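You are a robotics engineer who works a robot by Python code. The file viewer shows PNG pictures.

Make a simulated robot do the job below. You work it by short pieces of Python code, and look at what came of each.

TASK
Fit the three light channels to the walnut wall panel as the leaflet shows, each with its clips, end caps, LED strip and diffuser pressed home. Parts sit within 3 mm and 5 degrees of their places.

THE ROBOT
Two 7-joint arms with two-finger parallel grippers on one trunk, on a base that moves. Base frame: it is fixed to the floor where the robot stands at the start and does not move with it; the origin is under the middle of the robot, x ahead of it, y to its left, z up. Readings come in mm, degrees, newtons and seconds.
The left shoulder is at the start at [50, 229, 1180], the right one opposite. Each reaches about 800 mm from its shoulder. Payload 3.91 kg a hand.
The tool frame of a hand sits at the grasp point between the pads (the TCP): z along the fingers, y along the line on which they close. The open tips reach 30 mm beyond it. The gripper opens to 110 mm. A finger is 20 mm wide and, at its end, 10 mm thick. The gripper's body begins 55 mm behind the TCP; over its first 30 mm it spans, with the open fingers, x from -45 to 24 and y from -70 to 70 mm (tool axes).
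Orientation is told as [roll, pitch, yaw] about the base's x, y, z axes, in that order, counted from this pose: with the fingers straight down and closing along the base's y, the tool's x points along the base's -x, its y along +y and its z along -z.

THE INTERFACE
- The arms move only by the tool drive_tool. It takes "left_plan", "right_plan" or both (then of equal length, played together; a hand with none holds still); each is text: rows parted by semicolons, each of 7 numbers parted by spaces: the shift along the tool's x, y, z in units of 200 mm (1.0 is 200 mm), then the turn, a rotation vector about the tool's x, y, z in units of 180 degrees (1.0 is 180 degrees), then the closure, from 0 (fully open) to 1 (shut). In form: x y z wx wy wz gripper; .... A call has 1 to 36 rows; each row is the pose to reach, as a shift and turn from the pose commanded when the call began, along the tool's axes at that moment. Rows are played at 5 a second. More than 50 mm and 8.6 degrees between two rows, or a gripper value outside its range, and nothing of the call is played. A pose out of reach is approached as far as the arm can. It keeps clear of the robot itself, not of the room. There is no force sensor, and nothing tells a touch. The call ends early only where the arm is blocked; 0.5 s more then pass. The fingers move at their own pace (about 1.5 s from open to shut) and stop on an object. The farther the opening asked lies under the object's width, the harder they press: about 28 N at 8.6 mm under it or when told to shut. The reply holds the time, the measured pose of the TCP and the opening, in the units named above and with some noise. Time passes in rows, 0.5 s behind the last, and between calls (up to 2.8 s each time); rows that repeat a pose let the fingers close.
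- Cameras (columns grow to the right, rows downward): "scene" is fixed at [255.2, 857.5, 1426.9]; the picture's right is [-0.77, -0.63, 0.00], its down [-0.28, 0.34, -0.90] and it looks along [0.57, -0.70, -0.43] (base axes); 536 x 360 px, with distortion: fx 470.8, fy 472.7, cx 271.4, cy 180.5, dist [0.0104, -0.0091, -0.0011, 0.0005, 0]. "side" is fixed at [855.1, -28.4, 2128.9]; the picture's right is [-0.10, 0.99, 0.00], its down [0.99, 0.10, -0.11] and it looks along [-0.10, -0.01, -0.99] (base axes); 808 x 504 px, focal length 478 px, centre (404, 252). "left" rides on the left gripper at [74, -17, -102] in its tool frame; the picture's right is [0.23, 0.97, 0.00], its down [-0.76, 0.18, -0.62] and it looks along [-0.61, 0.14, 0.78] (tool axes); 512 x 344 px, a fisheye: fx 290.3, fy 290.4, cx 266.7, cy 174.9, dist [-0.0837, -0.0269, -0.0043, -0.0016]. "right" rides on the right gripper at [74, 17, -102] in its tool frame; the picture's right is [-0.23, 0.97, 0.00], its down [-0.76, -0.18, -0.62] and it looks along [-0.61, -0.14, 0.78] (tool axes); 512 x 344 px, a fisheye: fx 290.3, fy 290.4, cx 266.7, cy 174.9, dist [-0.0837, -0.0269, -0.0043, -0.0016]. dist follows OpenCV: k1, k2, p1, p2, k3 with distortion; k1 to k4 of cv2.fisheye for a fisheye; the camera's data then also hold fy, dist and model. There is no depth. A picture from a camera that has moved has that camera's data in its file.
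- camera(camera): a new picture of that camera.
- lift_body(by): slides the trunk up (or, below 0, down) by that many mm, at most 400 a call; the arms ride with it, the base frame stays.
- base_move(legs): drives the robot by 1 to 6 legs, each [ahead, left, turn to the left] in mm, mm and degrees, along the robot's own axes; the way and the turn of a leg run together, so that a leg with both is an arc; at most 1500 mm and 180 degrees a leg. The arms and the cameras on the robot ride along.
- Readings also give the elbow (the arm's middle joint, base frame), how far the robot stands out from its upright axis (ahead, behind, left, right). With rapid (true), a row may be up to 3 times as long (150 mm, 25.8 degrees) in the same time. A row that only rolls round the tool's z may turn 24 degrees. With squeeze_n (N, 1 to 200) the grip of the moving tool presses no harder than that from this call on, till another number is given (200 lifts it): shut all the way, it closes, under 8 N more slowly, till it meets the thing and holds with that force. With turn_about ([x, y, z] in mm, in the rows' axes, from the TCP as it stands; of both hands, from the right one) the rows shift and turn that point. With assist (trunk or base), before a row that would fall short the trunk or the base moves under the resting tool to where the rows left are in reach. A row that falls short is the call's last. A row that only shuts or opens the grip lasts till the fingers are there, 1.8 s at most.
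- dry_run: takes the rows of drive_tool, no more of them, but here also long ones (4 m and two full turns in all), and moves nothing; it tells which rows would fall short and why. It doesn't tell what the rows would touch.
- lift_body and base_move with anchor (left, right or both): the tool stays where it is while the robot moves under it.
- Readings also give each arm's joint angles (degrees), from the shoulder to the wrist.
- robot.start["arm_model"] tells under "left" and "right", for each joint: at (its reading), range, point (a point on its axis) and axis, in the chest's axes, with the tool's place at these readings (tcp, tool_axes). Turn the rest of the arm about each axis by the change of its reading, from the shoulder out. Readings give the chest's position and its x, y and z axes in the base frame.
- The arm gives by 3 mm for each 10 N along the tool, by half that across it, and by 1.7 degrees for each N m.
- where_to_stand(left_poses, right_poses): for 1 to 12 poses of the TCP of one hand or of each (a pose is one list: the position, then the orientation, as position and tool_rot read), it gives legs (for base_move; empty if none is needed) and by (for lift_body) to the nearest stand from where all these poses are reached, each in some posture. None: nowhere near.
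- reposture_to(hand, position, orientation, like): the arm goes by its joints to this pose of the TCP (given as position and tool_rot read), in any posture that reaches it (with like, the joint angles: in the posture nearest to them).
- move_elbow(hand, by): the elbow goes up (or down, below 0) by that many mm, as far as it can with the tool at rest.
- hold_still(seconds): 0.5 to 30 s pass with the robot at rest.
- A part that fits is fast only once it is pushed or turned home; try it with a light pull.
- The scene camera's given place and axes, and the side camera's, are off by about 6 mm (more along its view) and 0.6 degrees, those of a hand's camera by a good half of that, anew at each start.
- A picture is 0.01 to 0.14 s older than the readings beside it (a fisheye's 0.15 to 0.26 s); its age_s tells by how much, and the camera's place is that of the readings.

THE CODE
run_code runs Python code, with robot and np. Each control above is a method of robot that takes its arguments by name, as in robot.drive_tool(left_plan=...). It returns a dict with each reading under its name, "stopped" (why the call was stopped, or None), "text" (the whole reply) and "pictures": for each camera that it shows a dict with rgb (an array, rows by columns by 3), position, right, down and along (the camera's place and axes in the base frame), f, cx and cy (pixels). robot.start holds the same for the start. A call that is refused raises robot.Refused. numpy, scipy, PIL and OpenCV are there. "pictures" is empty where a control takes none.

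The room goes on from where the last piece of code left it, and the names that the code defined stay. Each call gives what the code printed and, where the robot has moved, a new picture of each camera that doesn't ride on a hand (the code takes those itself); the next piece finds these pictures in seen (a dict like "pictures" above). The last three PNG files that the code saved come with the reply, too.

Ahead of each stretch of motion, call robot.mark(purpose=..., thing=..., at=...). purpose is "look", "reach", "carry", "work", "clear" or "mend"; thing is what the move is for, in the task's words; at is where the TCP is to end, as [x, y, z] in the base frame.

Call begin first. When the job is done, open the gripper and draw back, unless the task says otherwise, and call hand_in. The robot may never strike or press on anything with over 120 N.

Request:
begin()

```text
The code runs in /workdir/runs/start0.
time_s: 0.0
left_position: [348.1, 53.6, 1128.0]
left_tool_rot: [-0.1, 0.0, 0.1]
left_finger_gap: 110.1
left_joint angles: [94.9, 23.2, -68.4, 112.3, -76.3, 109.8, -87.6]
left_elbow: [341.0, 334.6, 1213.6]
right_position: [375.5, -297.5, 1144.4]
right_tool_rot: [-0.1, 0.0, -0.1]
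right_finger_gap: 109.8
right_joint angles: [-21.0, 125.6, 34.5, 113.8, -56.3, 84.5, -140.7]
right_elbow: [135.9, -477.5, 1352.8]
trunk travel left (down, up): [-400.0, 103.0]
robot x, y, heading: [0.1, 1.5, 0.0]
stands out: [424.0, 295.0, 398.0, 549.0]
chest position: [0.6, 0.1, 1179.7]
chest axes: [[1.0, 0.0, 0.0], [0.0, 1.0, 0.0], [0.0, 0.0, 1.0]]
at 0 s; pictures: scene, side
```

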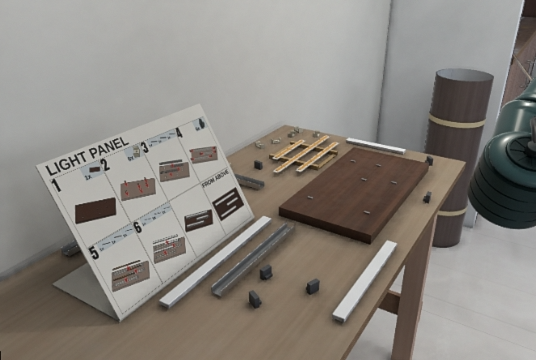

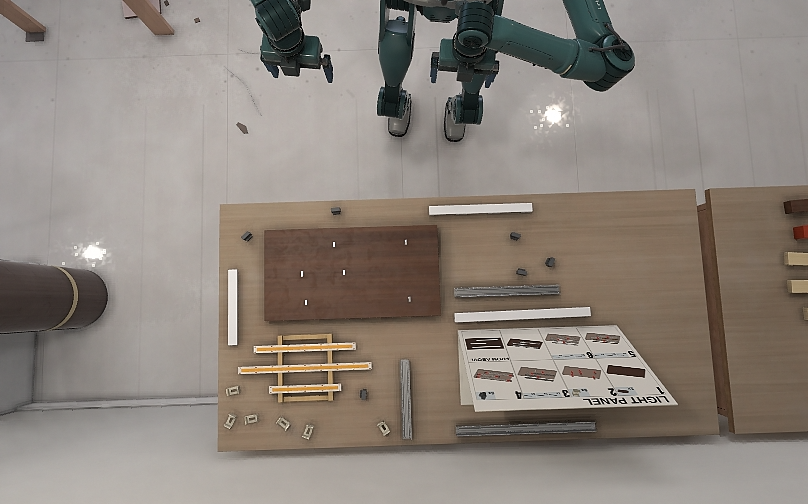

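```python
from PIL import Image
import cv2, os
print(robot.start.keys())
print(robot.start['arm_model'])
for k,v in robot.start['pictures'].items():
    print(k,{a:b for a,b in v.items() if a!='rgb'})
def save(img,name,box=None,s=1):
    im=Image.fromarray(img)
    if box: im=im.crop(box)
    if s!=1: im=im.resize((int(im.width*s),int(im.height*s)),Image.BICUBIC)
    im.save(name)
sc=robot.start['pictures']['scene']['rgb']; sd=robot.start['pictures']['side']['rgb']
save(sc,'a.png',(25,90,275,330),5)
save(sd,'b.png',(205,180,465,460),5)
save(sd,'c.png',(420,180,720,460),4)
```

```text
dict_keys(['stopped', 'text', 'time_s', 'left_position', 'left_tool_rot', 'left_finger_gap', 'left_joint angles', 'left_elbow', 'right_position', 'right_tool_rot', 'right_finger_gap', 'right_joint angles', 'right_elbow', 'trunk travel left (down, up)', 'robot x, y, heading', 'stands out', 'chest position', 'chest axes', 'pictures', 'arm_model'])
{'left': {'at': [94.89, 23.17, -68.39, 112.26, -76.26, 109.81, -87.63], 'range': [[-66.0, 170.0], [-23.0, 147.0], [-147.0, 147.0], [2.0, 144.0], [-164.0, 164.0], [-115.0, 115.0], [-172.0, 172.0]], 'point': [[50.0, 164.6, 0.0], [50.0, 229.0, 0.0], [135.2, 265.6, 7.3], [340.6, 333.9, 32.3], [356.4, 244.4, 69.3], [348.5, 52.7, 138.4], [348.5, 52.7, 83.4]], 'axis': [[0.0, -1.0, 0.0], [-0.0853, 0.0, 0.9964], [-0.916, -0.3935, -0.0784], [0.2237, -0.3386, -0.914], [0.0387, 0.9401, -0.3388], [0.9992, -0.0412, 0.0], [0.0, -0.0001, 1.0]], 'slides': [False, False, False, False, False, False, False], 'tcp': [348.5, 52.7, -51.6], 'tool_axes': [[-1.0, -0.0002, 0.0], [-0.0002, 1.0, 0.0001], [0.0, 0.0001, -1.0]]}, 'right': {'at': [-20.96, 125.59, 34.53, 113.76, -56.34, 84.55, -140.71], 'range': [[-66.0, 170.0], [-23.0, 147.0], [-147.0, 147.0], [2.0, 144.0], [-164.0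, 164.0], [-115.0, 115.0], [-172.0, 172.0]], 'point': [[50.0, -164.6, 0.0], [50.0, -229.0, 0.0], [69.4, -304.6, 50.5], [133.2, -474.5, 171.2], [218.6, -426.3, 173.1], [375.9, -297.9, 153.8], [375.9, -297.9, 98.8]], 'axis': [[0.0, -1.0, 0.0], [-0.9338, 0.0, 0.3578], [0.2082, -0.8132, 0.5434], [-0.2896, 0.4794, 0.8284], [0.7712, 0.6295, -0.0947], [-0.6324, 0.7746, -0.0004], [0.0005, -0.0001, -1.0]], 'slides': [False, False, False, False, False, False, False], 'tcp': [376.0, -297.9, -36.2], 'tool_axes': [[-1.0, 0.001, -0.0005], [0.001, 1.0, -0.0001], [0.0005, -0.0001, -1.0]]}}
scene {'position': array([ 255.2,  857.5, 1426.9]), 'right': array([-0.7729, -0.6346,  0.    ]), 'down': array([-0.2757,  0.3358, -0.9007]), 'along': array([ 0.5715, -0.6961, -0.4345]), 'f': 470.8, 'cx': 271.4, 'cy': 180.5, 'fy': 472.7, 'dist': array([ 0.0104, -0.0091, -0.0011,  0.0005,  0.    ]), 'model': 'radial', 'age_s': 0.095}
right {'position': array([ 301.1, -282.3, 1243.9]), 'right': array([2.294e-01, 9.733e-01, 2.000e-04]), 'down': array([ 0.7605, -0.1793,  0.6241]), 'along': array([ 0.6076, -0.1431, -0.7813]), 'f': 290.3, 'cx': 266.7, 'cy': 174.9, 'fy': 290.4, 'dist': array([-0.0837, -0.0269, -0.0043, -0.0016]), 'model': 'fisheye', 'age_s': 0.233}
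left {'position': array([ 275.9,   36.7, 1229.4]), 'right': array([-0.2266,  0.974 , -0.001 ]), 'down': array([0.7614, 0.1778, 0.6234]), 'along': array([ 0.6074,  0.1405, -0.7819]), 'f': 290.3, 'cx': 266.7, 'cy': 174.9, 'fy': 290.4, 'dist': array([-0.0837, -0.0269, -0.0043, -0.0016]), 'model': 'fisheye', 'age_s': 0.198}
side {'position': array([ 855.1,  -28.4, 2128.9]), 'right': array([-0.1006,  0.9949,  0.    ]), 'down': array([ 0.9894,  0.1   , -0.1054]), 'along': array([-0.1049, -0.0106, -0.9944]), 'f': 477.6, 'cx': 404.0, 'cy': 252.0, 'age_s': 0.089}
at 0 s; pictures: a.png, b.png, c.png
```

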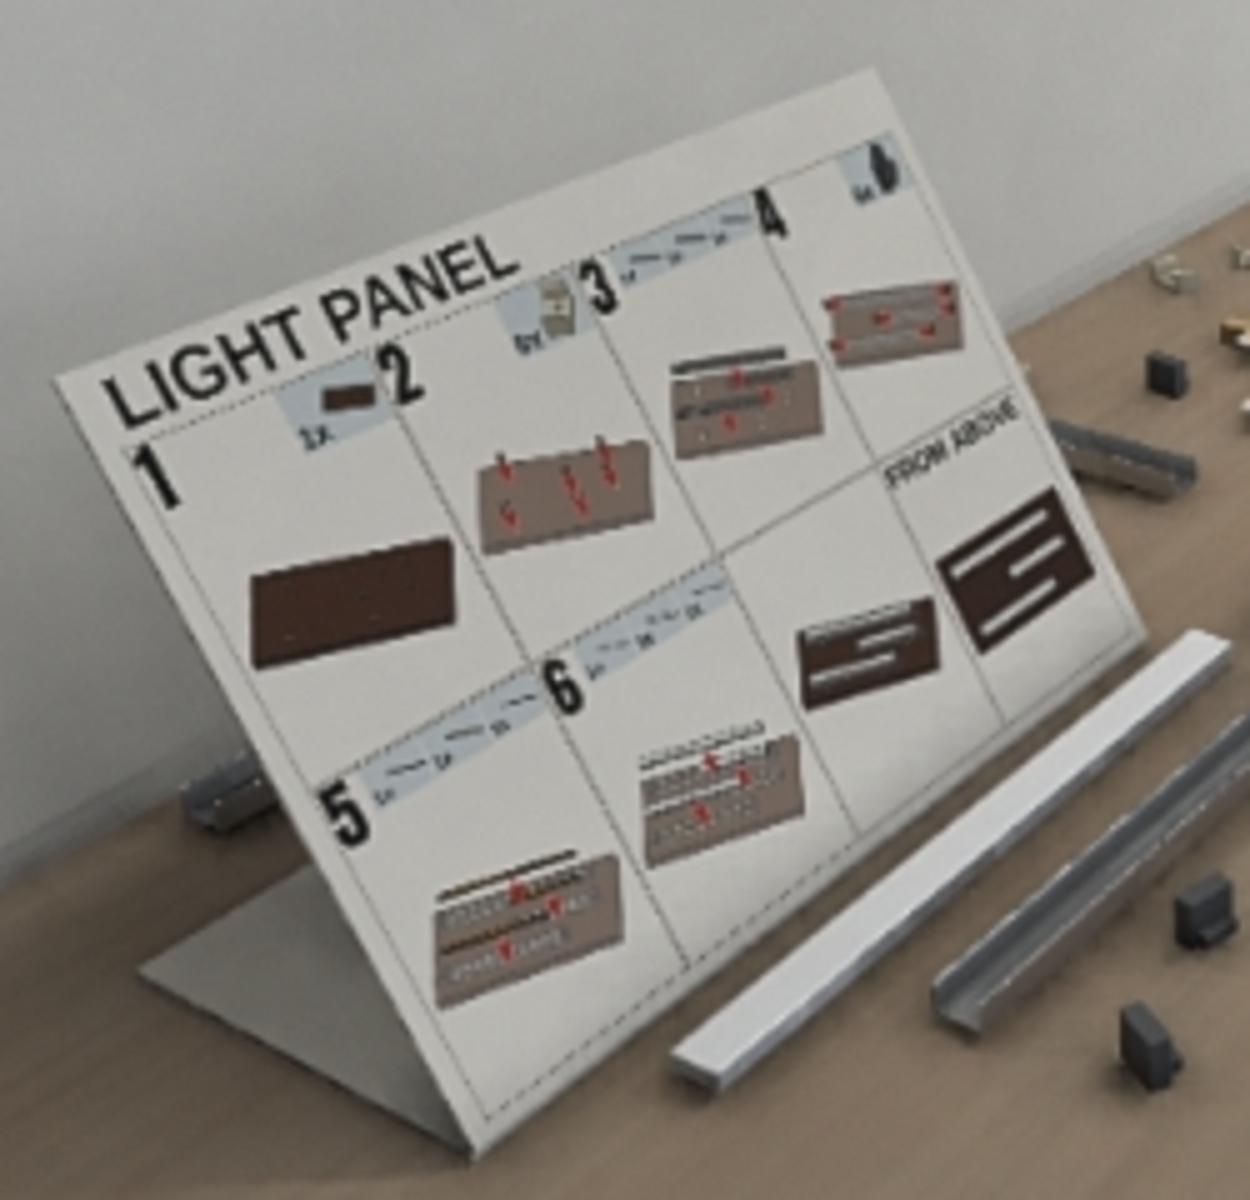

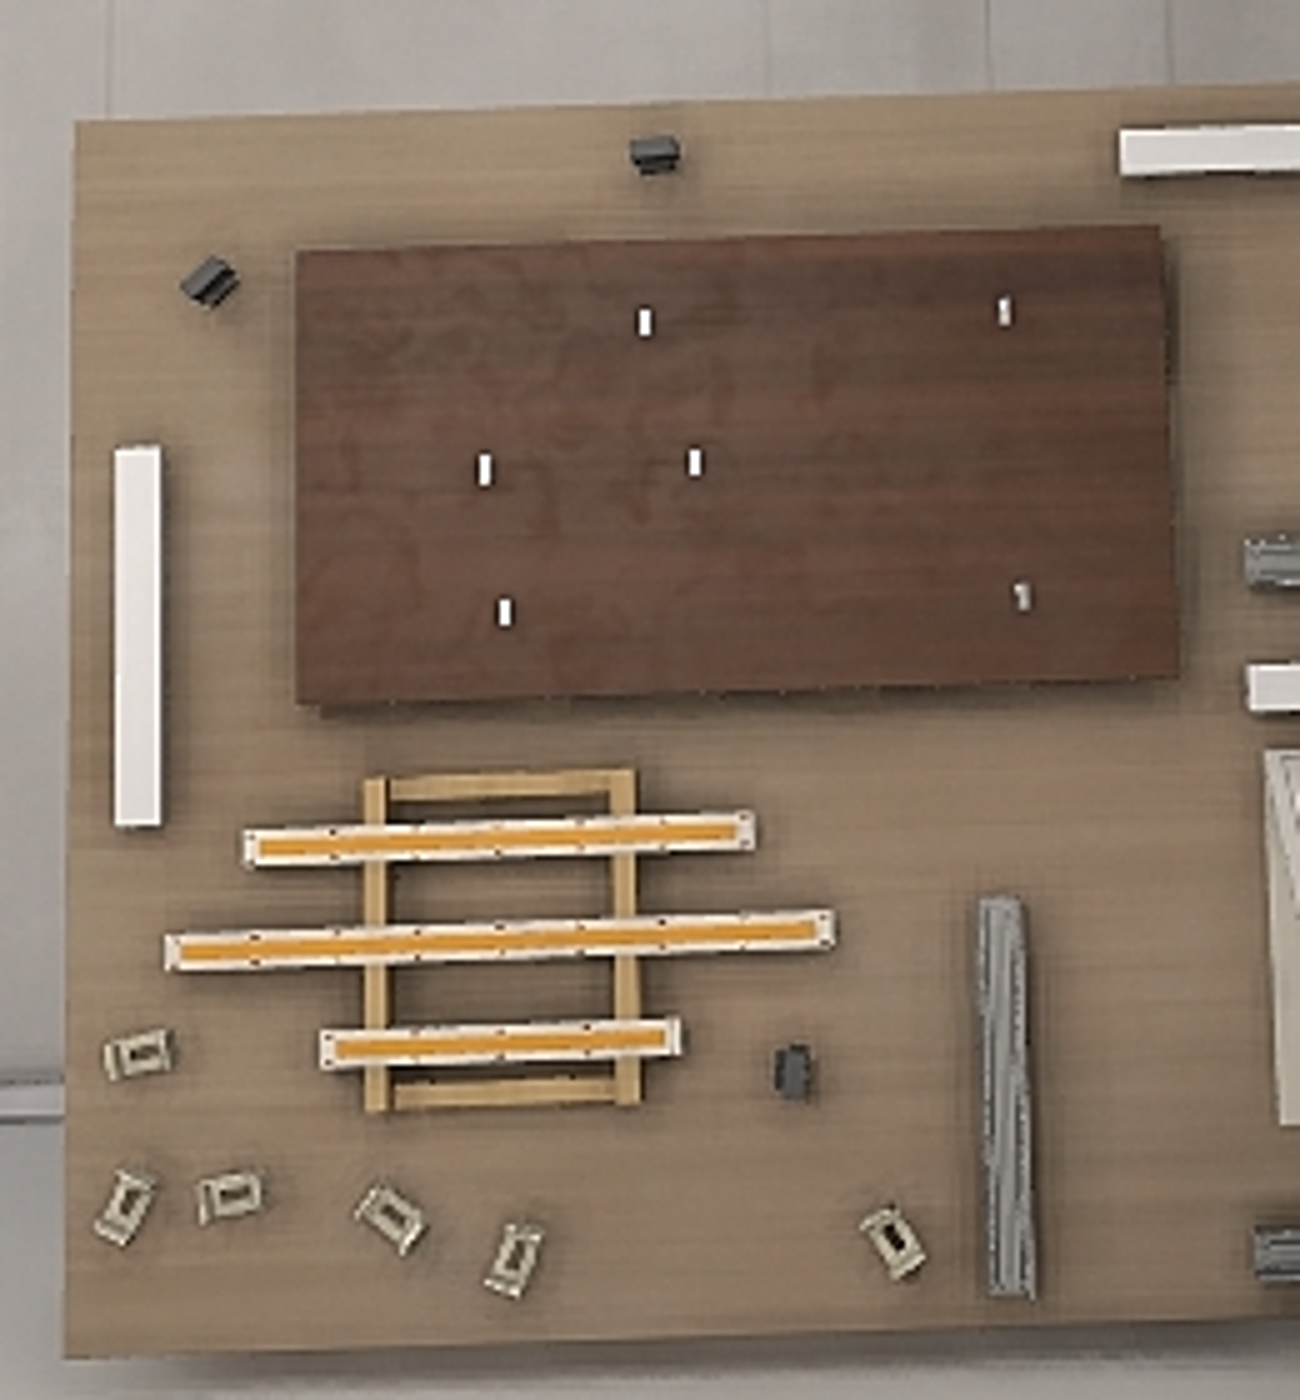

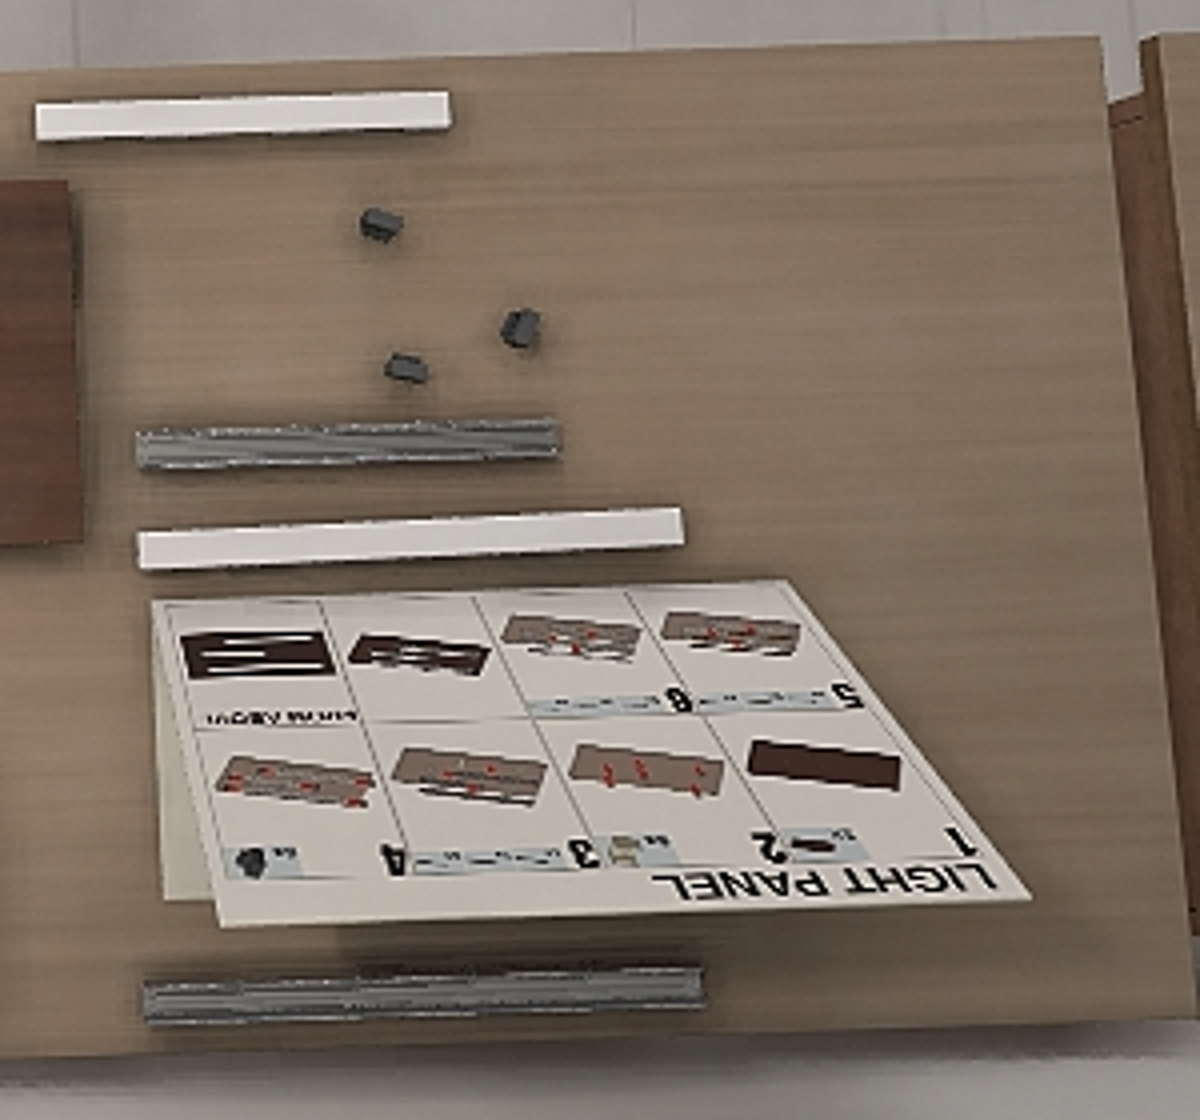

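```python
def grab(cam,n=1):
    acc=None
    for i in range(n):
        r=robot.camera(camera=cam)
        p=r['pictures'][cam]
        acc=p['rgb'].astype(float) if acc is None else acc+p['rgb']
    p=dict(p); p['rgb']=np.clip(acc/n+0.5,0,255).astype(np.uint8); p['flt']=acc/n
    return p
import time
t=time.time()
P0={c:grab(c,8) for c in ['scene','side','left','right']}
print(time.time()-t)
r=robot.camera(camera='left'); print(r['text'])
save(P0['left']['rgb'],'a.png',None,2.5)
save(P0['right']['rgb'],'b.png',None,2.5)
save(P0['scene']['rgb'],'c.png',(200,110,470,330),5)
```

```text
24.123390674591064
taken
at 0 s; pictures: a.png, b.png, c.png
```

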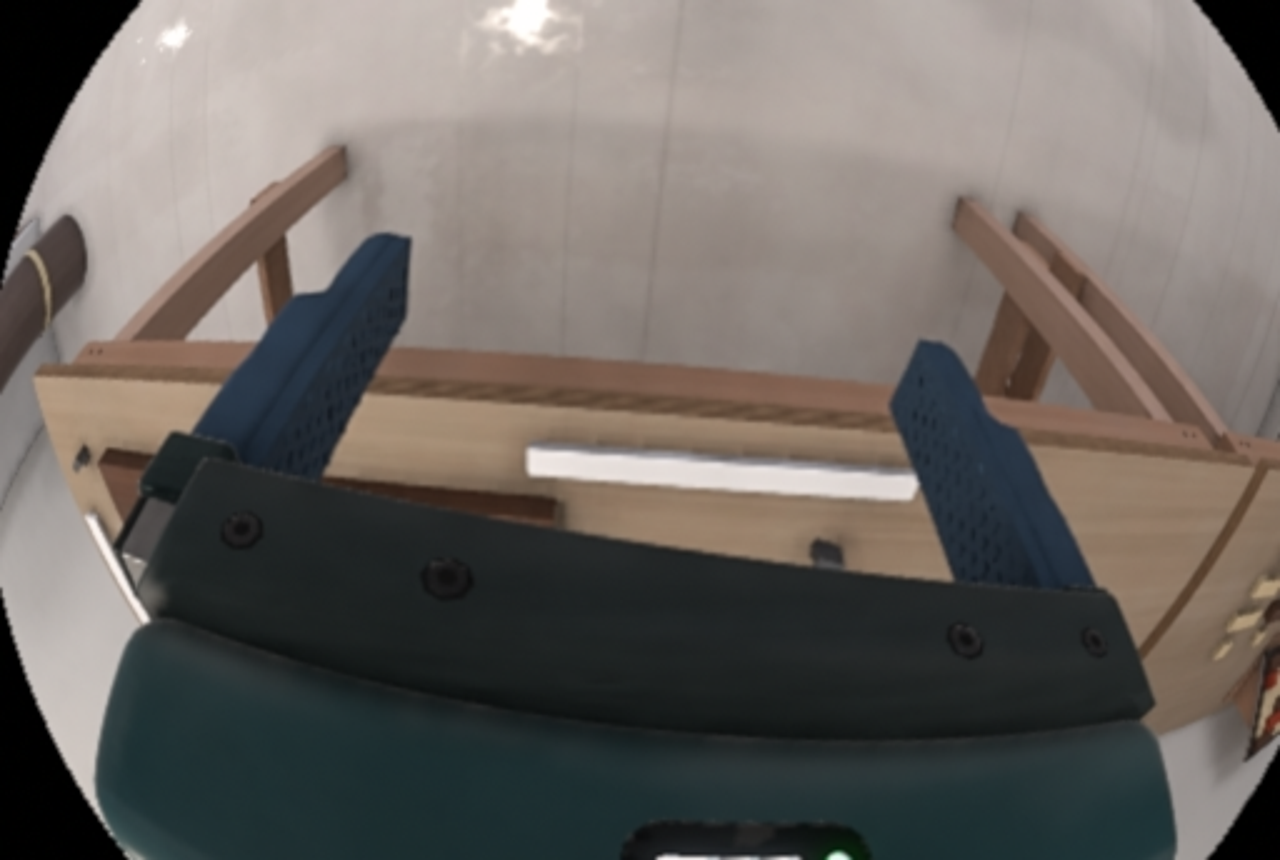

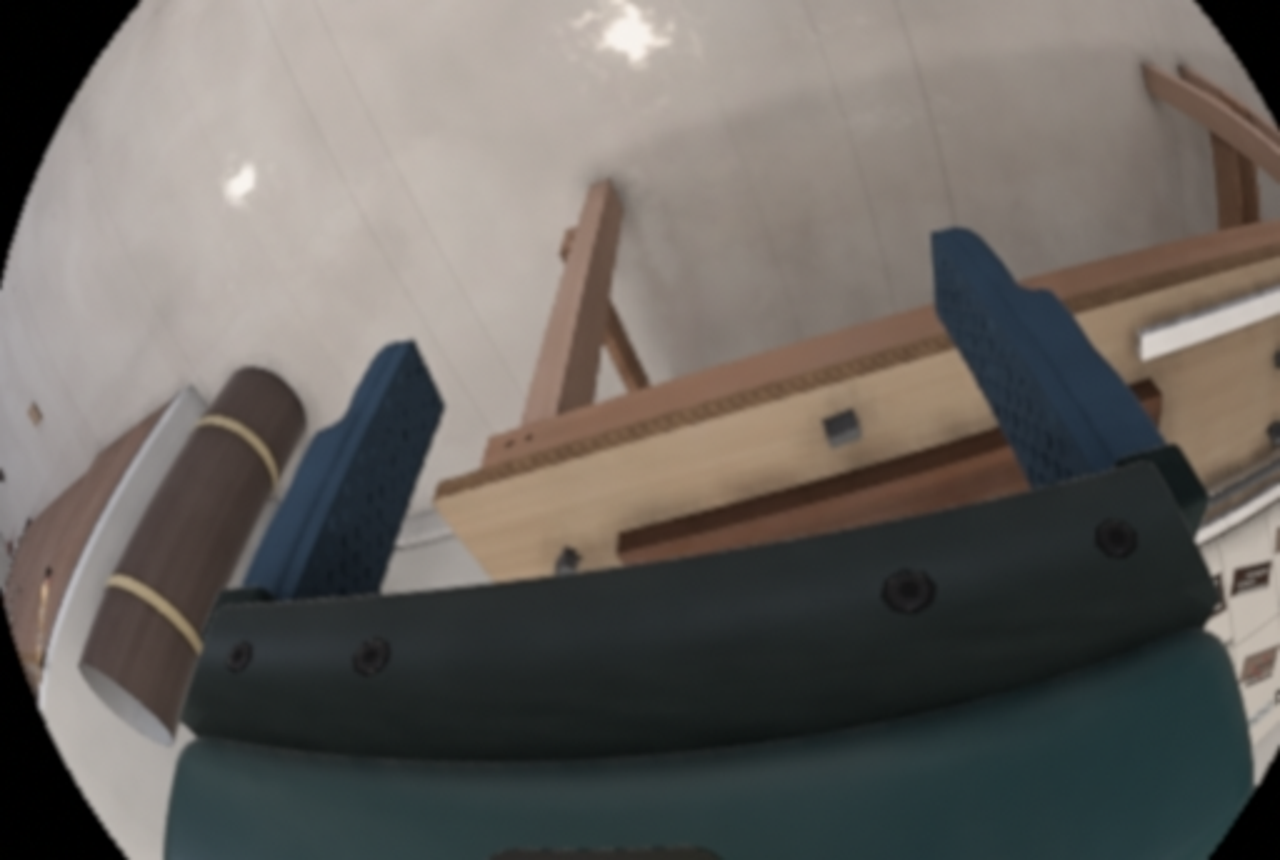

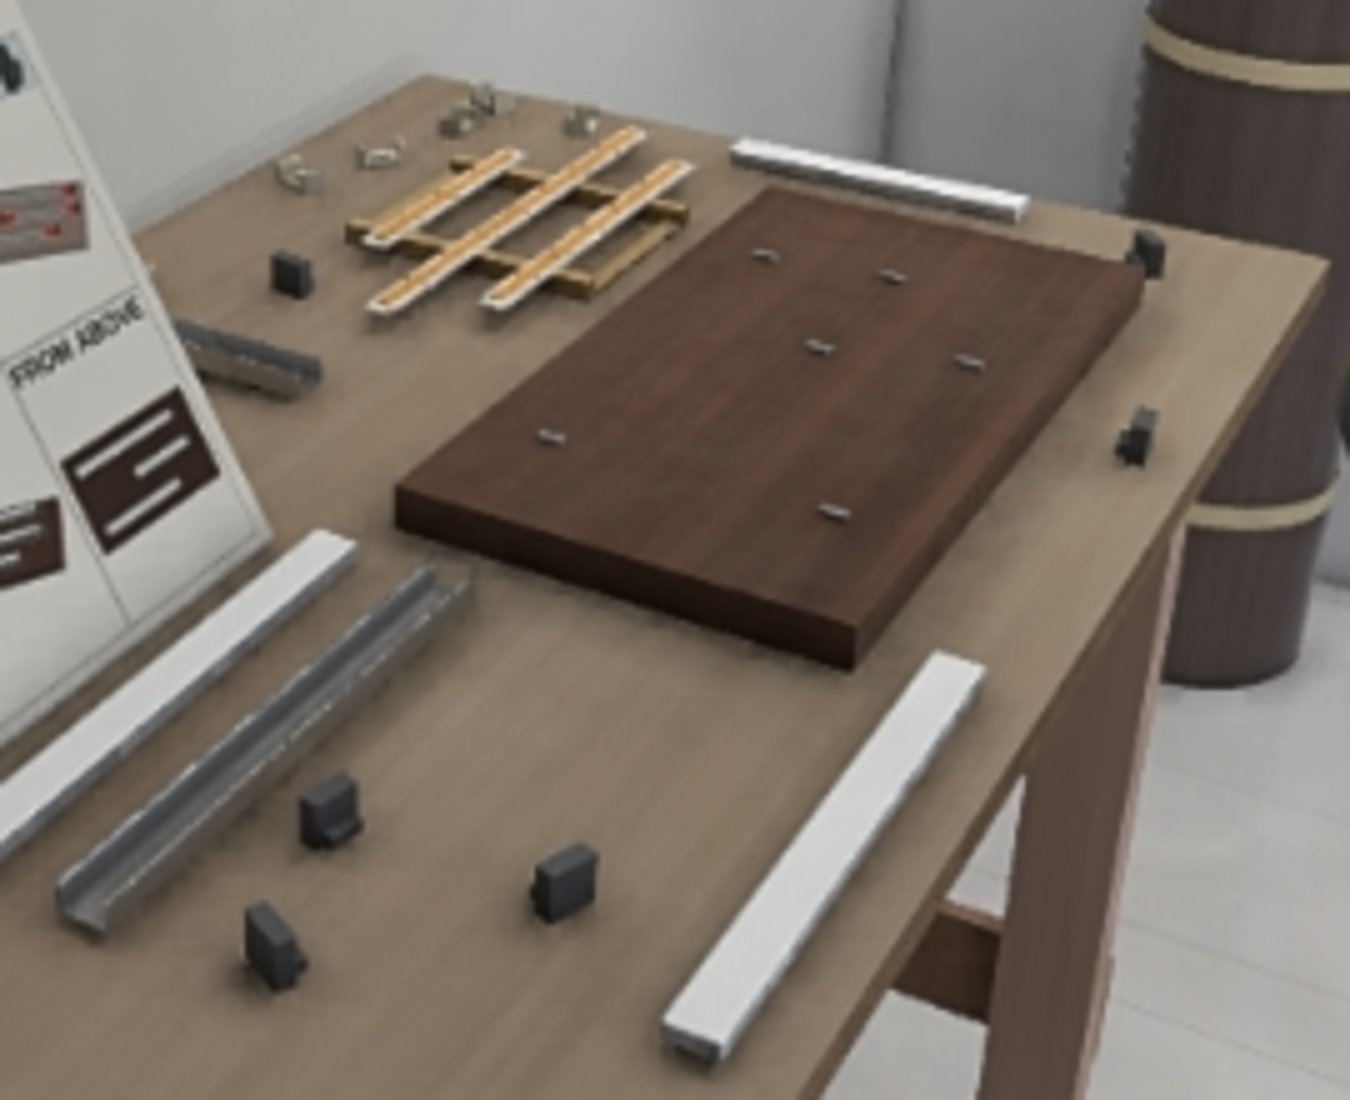

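```python
from scipy.spatial.transform import Rotation as Rot
from scipy.optimize import least_squares
np.set_printoptions(precision=2,suppress=True,linewidth=160)
def camR(p):
    M=np.array([p['right'],p['down'],p['along']],float)
    u,s,vt=np.linalg.svd(M); return u@vt
def proj(p,X):
    X=np.atleast_2d(np.asarray(X,float)); q=(X-np.asarray(p['position']))@camR(p).T
    f=p['f']; fy=p.get('fy',f); m=p.get('model')
    if m=='fisheye':
        r=np.hypot(q[:,0],q[:,1]); th=np.arctan2(r,q[:,2]); k=p['dist']
        td=th*(1+k[0]*th**2+k[1]*th**4+k[2]*th**6+k[3]*th**8)
        s=td/np.maximum(r,1e-9); x=q[:,0]*s; y=q[:,1]*s
    else:
        x=q[:,0]/q[:,2]; y=q[:,1]/q[:,2]
        if m=='radial':
            k1,k2,p1,p2,k3=p['dist']; r2=x*x+y*y; a=1+k1*r2+k2*r2**2+k3*r2**3
            x,y=x*a+2*p1*x*y+p2*(r2+2*x*x), y*a+p1*(r2+2*y*y)+2*p2*x*y
    return np.stack([f*x+p['cx'],fy*y+p['cy']],1)
def ray(p,uv):
    uv=np.atleast_2d(np.asarray(uv,float)); f=p['f']; fy=p.get('fy',f); m=p.get('model')
    x=(uv[:,0]-p['cx'])/f; y=(uv[:,1]-p['cy'])/fy
    if m=='fisheye':
        td=np.hypot(x,y); th=td.copy(); k=p['dist']
        for i in range(20):
            g=th*(1+k[0]*th**2+k[1]*th**4+k[2]*th**6+k[3]*th**8)-td
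            dg=1+3*k[0]*th**2+5*k[1]*th**4+7*k[2]*th**6+9*k[3]*th**8
            th=th-g/dg
        s=np.sin(th)/np.maximum(td,1e-9); d=np.stack([x*s,y*s,np.cos(th)],1)
    else:
        if m=='radial':
            k1,k2,p1,p2,k3=p['dist']; x0,y0=x.copy(),y.copy()
            for i in range(10):
                r2=x*x+y*y; a=1+k1*r2+k2*r2**2+k3*r2**3
                x,y=(x0-2*p1*x*y-p2*(r2+2*x*x))/a,(y0-p1*(r2+2*y*y)-2*p2*x*y)/a
        d=np.stack([x,y,np.ones_like(x)],1); d/=np.linalg.norm(d,axis=1)[:,None]
    return d@camR(p)
def onz(p,uv,z):
    d=ray(p,uv); o=np.asarray(p['position'],float); return o+d*((z-o[2])/d[:,2])[:,None]
def tri(obs):
    A=np.zeros((3,3)); b=np.zeros(3)
    for p,uv in obs:
        d=ray(p,uv)[0]; M=np.eye(3)-np.outer(d,d); A+=M; b+=M@np.asarray(p['position'])
    X=np.linalg.solve(A,b)
    return X,[ (proj(p,X)[0]-uv).round(2) for p,uv in obs]
# zoomed-coordinate -> pixel (pixel centres at integers)
def zp(u,v,box,s): return np.array([box[0]+u/s-0.5,box[1]+v/s-0.5])
S=P0['side'];C=P0['scene']
bs=(205,180);bc=(200,110)
pairs={'pan_nr':((297,252),(1140,265)),'pan_nl':((1160,226),(856,628)),'pan_fl':((1179,677),(396,486)),'pan_fr':((297,703),(768,187)),
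's_nr':((645,322),(969,361)),'s_nl':((1005,311),(834,511)),'s_mr':((485,469),(892,274)),'s_ml':((695,463),(819,346)),'s_fr':((505,612),(765,255)),'s_fl':((1022,596),(551,435)),
'tab_nr':((76,121),(1329,260)),'tab_fr':((64,1359),(424,73))}
for k,(a,b) in pairs.items():
    print(k,*tri([(S,zp(*a,bs,5)),(C,zp(*b,bc,5))]))
```

```text
pan_nr [ 704.19 -416.58  873.11] [array([0.43, 1.11]), array([ 1.12, -0.13])]
pan_nl [642.87  38.18 870.21] [array([0.35, 0.8 ]), array([ 1.09, -0.01])]
pan_fl [877.97  69.6  871.92] [array([0.18, 0.29]), array([0.36, 0.03])]
pan_fr [ 938.3  -386.31  872.13] [array([0.27, 0.58]), array([ 0.53, -0.02])]
s_nr [ 721.9  -228.44  875.63] [array([0.27, 0.65]), array([ 0.72, -0.05])]
s_nl [697.33 -39.37 875.37] [array([0.37, 0.83]), array([ 1.04, -0.02])]
s_mr [ 807.41 -302.81  877.05] [array([0.24, 0.56]), array([ 0.57, -0.03])]
s_ml [ 793.23 -193.66  875.69] [array([0.27, 0.6 ]), array([ 0.65, -0.02])]
s_fr [ 880.32 -283.64  875.38] [array([0.24, 0.51]), array([ 0.5 , -0.01])]
s_fl [845.15 -15.69 876.16] [array([0.33, 0.61]), array([0.72, 0.03])]
tab_nr [ 639.75 -555.01  847.25] [array([0.15, 0.41]), array([ 0.4 , -0.06])]
tab_fr [1282.21 -468.85  851.1 ] [array([-0.05, -0.11]), array([-0.08, -0.01])]
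at 0 s; pictures: none, as the robot has not moved
```

```python
bl=(25,90); br=(420,180)
pp={'leaf_TL':((1032,899),(55,376)),'leaf_TR':((221,927),(874,67)),'leaf_BL':((789,579),(474,1158)),'leaf_BR':((152,600),(1146,636))}
for k,(a,b) in pp.items():
    print(k,*tri([(S,zp(*a,br,4)),(C,zp(*b,bl,5))]))
print('base far R',onz(S,zp(163,899,br,4),850),'base far L',onz(C,zp(139,972,bl,5),850))
TH=np.radians(7.6)
def Rz(a): return np.array([[np.cos(a),-np.sin(a),0],[np.sin(a),np.cos(a),0],[0,0,1]])
def ortho(p,x0,x1,y0,y1,z,res=1.0,yaw=0,origin=(0,0),grid=None,interp=cv2.INTER_CUBIC):
    # picture: up = +x, left = +y (in a frame turned by yaw about origin)
    xs=np.arange(x1,x0,-res); ys=np.arange(y1,y0,-res)
    XX,YY=np.meshgrid(xs,ys,indexing='ij')
    Q=np.stack([XX.ravel(),YY.ravel(),np.zeros(XX.size)],1)@Rz(yaw).T+np.array([origin[0],origin[1],z])
    uv=proj(p,Q).astype(np.float32)
    src=p['flt'].astype(np.float32) if 'flt' in p else p['rgb'].astype(np.float32)
    im=cv2.remap(src,uv[:,0].reshape(XX.shape),uv[:,1].reshape(XX.shape),interp)
    im=np.clip(im,0,255).astype(np.uint8).copy()
    if grid:
        for gx in np.arange(np.ceil(x0/grid)*grid,x1,grid):
            r=int(round((x1-gx)/res)); cv2.line(im,(0,r),(12,r),(255,255,0),1); cv2.putText(im,'%g'%gx,(14,r+4),0,0.4,(255,255,0),1)
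            for gy in np.arange(np.ceil(y0/grid)*grid,y1,grid):
                c=int(round((y1-gy)/res)); cv2.drawMarker(im,(c,r),(0,255,255),cv2.MARKER_CROSS,5,1)
        for gy in np.arange(np.ceil(y0/grid)*grid,y1,grid):
            c=int(round((y1-gy)/res)); cv2.putText(im,'%g'%gy,(c-12,12),0,0.4,(255,255,0),1)
    return im
save(ortho(S,450,1400,-650,800,855,1.0,grid=100),'a.png')
save(S['rgb'],'b.png',(230,0,660,200),3)
```

```text
leaf_TL [1006.03  555.33 1113.03] [array([-0.15, -0.1 ]), array([-0.2 , -0.07])]
leaf_TR [1062.45  139.47 1112.05] [array([-0.07, -0.09]), array([-0.09, -0.02])]
leaf_BL [856.12 537.71 854.35] [array([0.48, 0.45]), array([0.94, 0.14])]
leaf_BR [912.79 120.56 853.83] [array([0.46, 0.71]), array([0.9 , 0.09])]
base far R [[1102.25  143.85  850.  ]] base far L [[1050.45  558.25  850.  ]]
at 0 s; pictures: a.png, b.png
```

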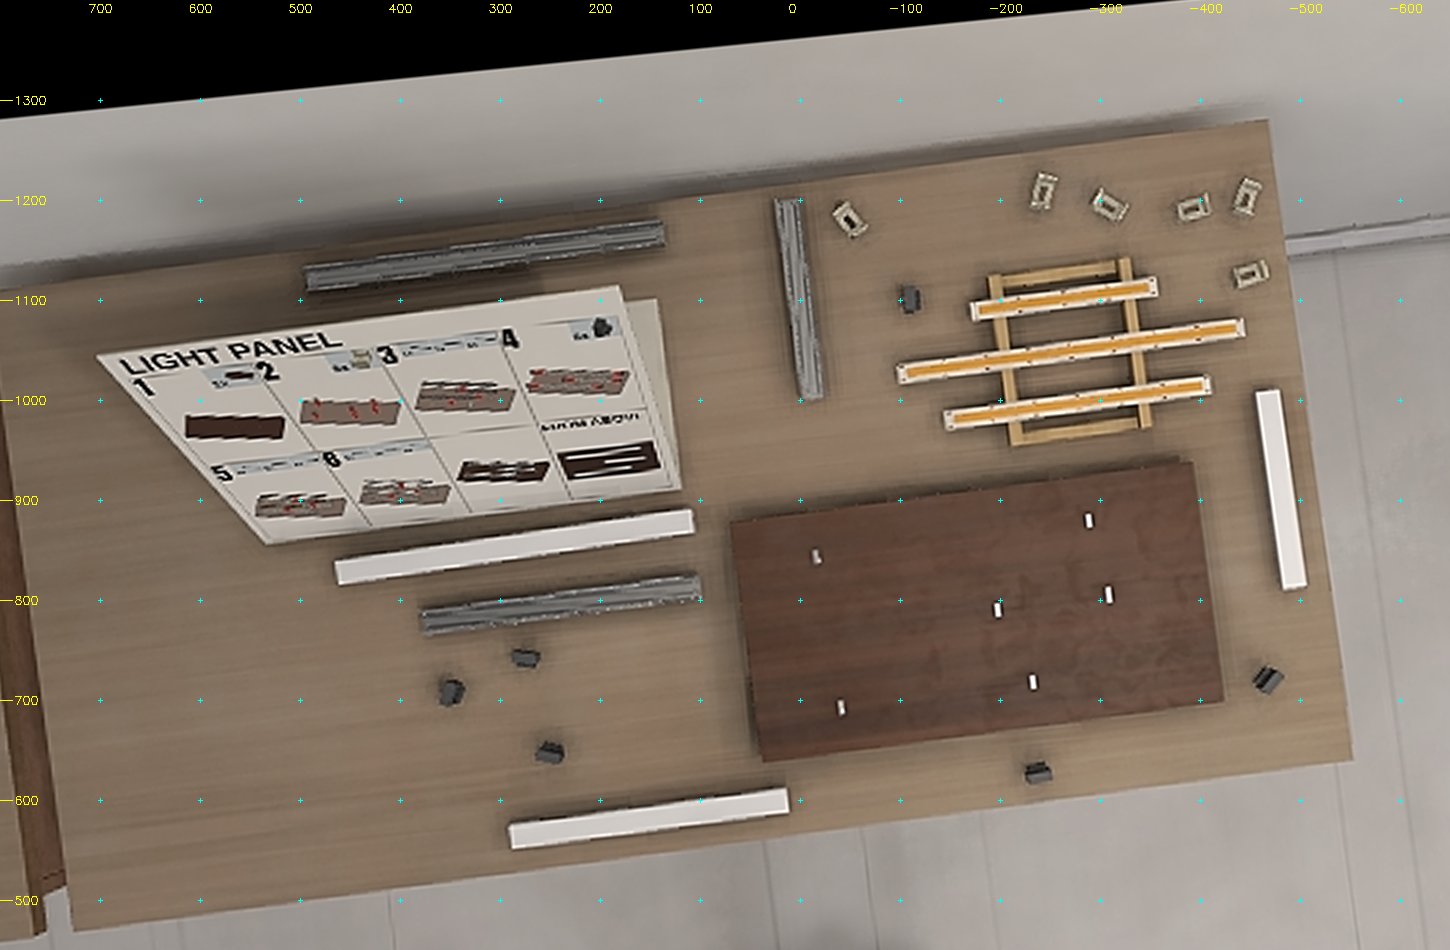

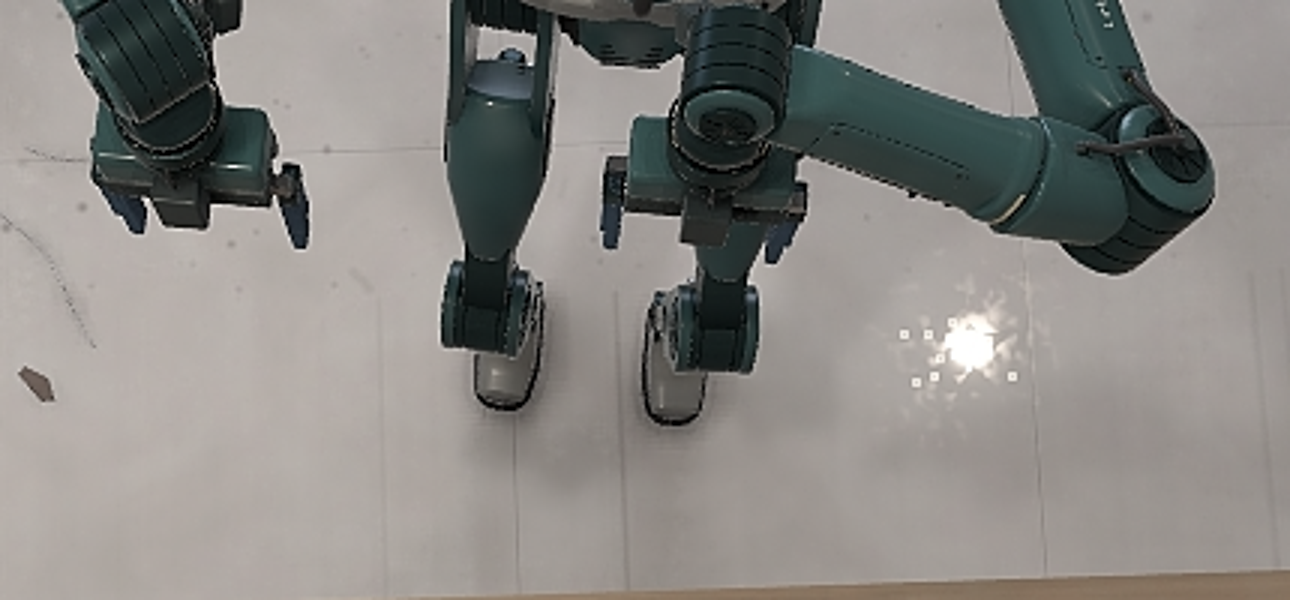

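```python
RT=Rz(TH)
def T2B(p): return np.asarray(p,float)@RT.T
def B2T(p): return np.asarray(p,float)@RT
R0=np.diag([-1.,1.,-1.])
def rpy2R(r): return Rot.from_euler('xyz',r,degrees=True).as_matrix()@R0
def R2rpy(R): return Rot.from_matrix(R@R0.T).as_euler('xyz',degrees=True)
# hand orientation in the table frame: yaw about z, tilt (fingers forward, away from the camera side) about the closing axis
def HR(yaw,tilt=0,roll=0): return RT@Rz(np.radians(yaw))@Rot.from_euler('y',-tilt,degrees=True).as_matrix()@Rot.from_euler('x',roll,degrees=True).as_matrix()@R0
print(HR(0,30)[:,2])
print('wall',B2T(onz(S,[[40,404],[200,399]],0)))
print('wall2',B2T(onz(S,[[40,411],[200,406]],80)))
print('roll',B2T(onz(S,[[107,295],[90,270],[90,322]],0)))
def pose(p,R): return list(map(float,T2B(p)))+list(map(float,R2rpy(R)))
for tilt in (0,20,30,45):
    r=robot.where_to_stand(right_poses=[pose([1166,-401,875],HR(0,tilt)),pose([685,-322,900],HR(0,0))])
    print(tilt,r['text'])
for tilt in (0,20,30,45):
    r=robot.where_to_stand(left_poses=[pose([1175,5,875],HR(90,0,-tilt))])
    print(tilt,r['text'])
r=robot.dry_run(right_plan='-1 0 1 0 0 0 0; -2 0 1 0 0 0 0'); print(r)
```

```text
[ 0.5   0.07 -0.87]
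wall [[ 1230.39 -1732.74     0.  ]
 [ 1231.38 -1039.59     0.  ]]
wall2 [[ 1244.3  -1671.56    80.  ]
 [ 1245.28 -1005.46    80.  ]]
roll [[  768.11 -1458.2      0.  ]
 [  654.33 -1537.8      0.  ]
 [  884.61 -1529.21     0.  ]]
0 legs: None
by: None
20 legs: [[375.0, 0.0, 0.0], [0.0, 0.0, 60.0]]
by: -200.0
30 legs: [[375.0, 0.0, 0.0], [0.0, 0.0, 60.0]]
by: -200.0
45 legs: [[375.0, -150.0, 0.0], [0.0, 0.0, 60.0]]
by: -300.0
0 legs: [[375.0, 75.0, 0.0], [0.0, 0.0, -60.0]]
by: -200.0
20 legs: [[375.0, 75.0, 0.0], [0.0, 0.0, -60.0]]
by: -200.0
30 legs: [[375.0, 0.0, 0.0], [0.0, 0.0, -60.0]]
by: -200.0
45 legs: [[375.0, -75.0, 0.0], [0.0, 0.0, -30.0]]
by: -100.0
{'stopped': None, 'text': 'right hand would fall short: row 1, 2 (row 1: joint 1, 2 at its end (1 is at the shoulder); short by 23.0 mm and 0.0 degrees; no clear posture reaches the last pose from here; it does with the base 200.0 mm ahead and 0.0 to the left; with assist the robot looks for a place from which the rows are in reach)', 'right hand would fall short': 'row 1, 2 (row 1: joint 1, 2 at its end (1 is at the shoulder); short by 23.0 mm and 0.0 degrees; no clear posture reaches the last pose from here; it does with the base 200.0 mm ahead and 0.0 to the left; with assist the robot looks for a place from which the rows are in reach)', 'pictures': {}}
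at 0 s; pictures: scene, side
```

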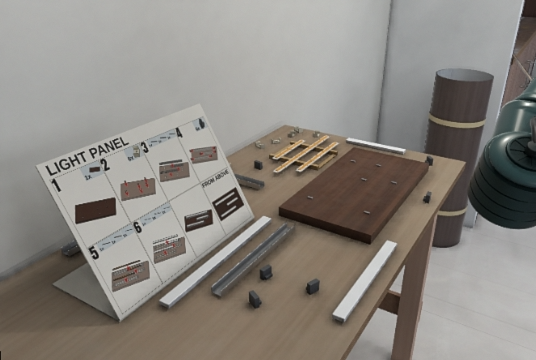

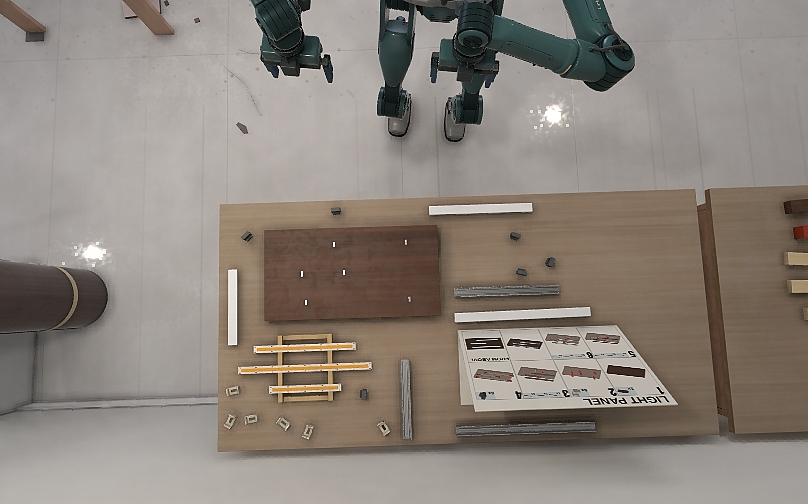

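```python
S=grab('side',16); C=grab('scene',16)
save(S['rgb'],'a.png',(0,340,300,470),5)
save(C['rgb'],'b.png',(0,200,140,330),8)
save(C['rgb'],'c.png',(250,110,350,180),14)
```

```text
at 0 s; pictures: a.png, b.png, c.png
```

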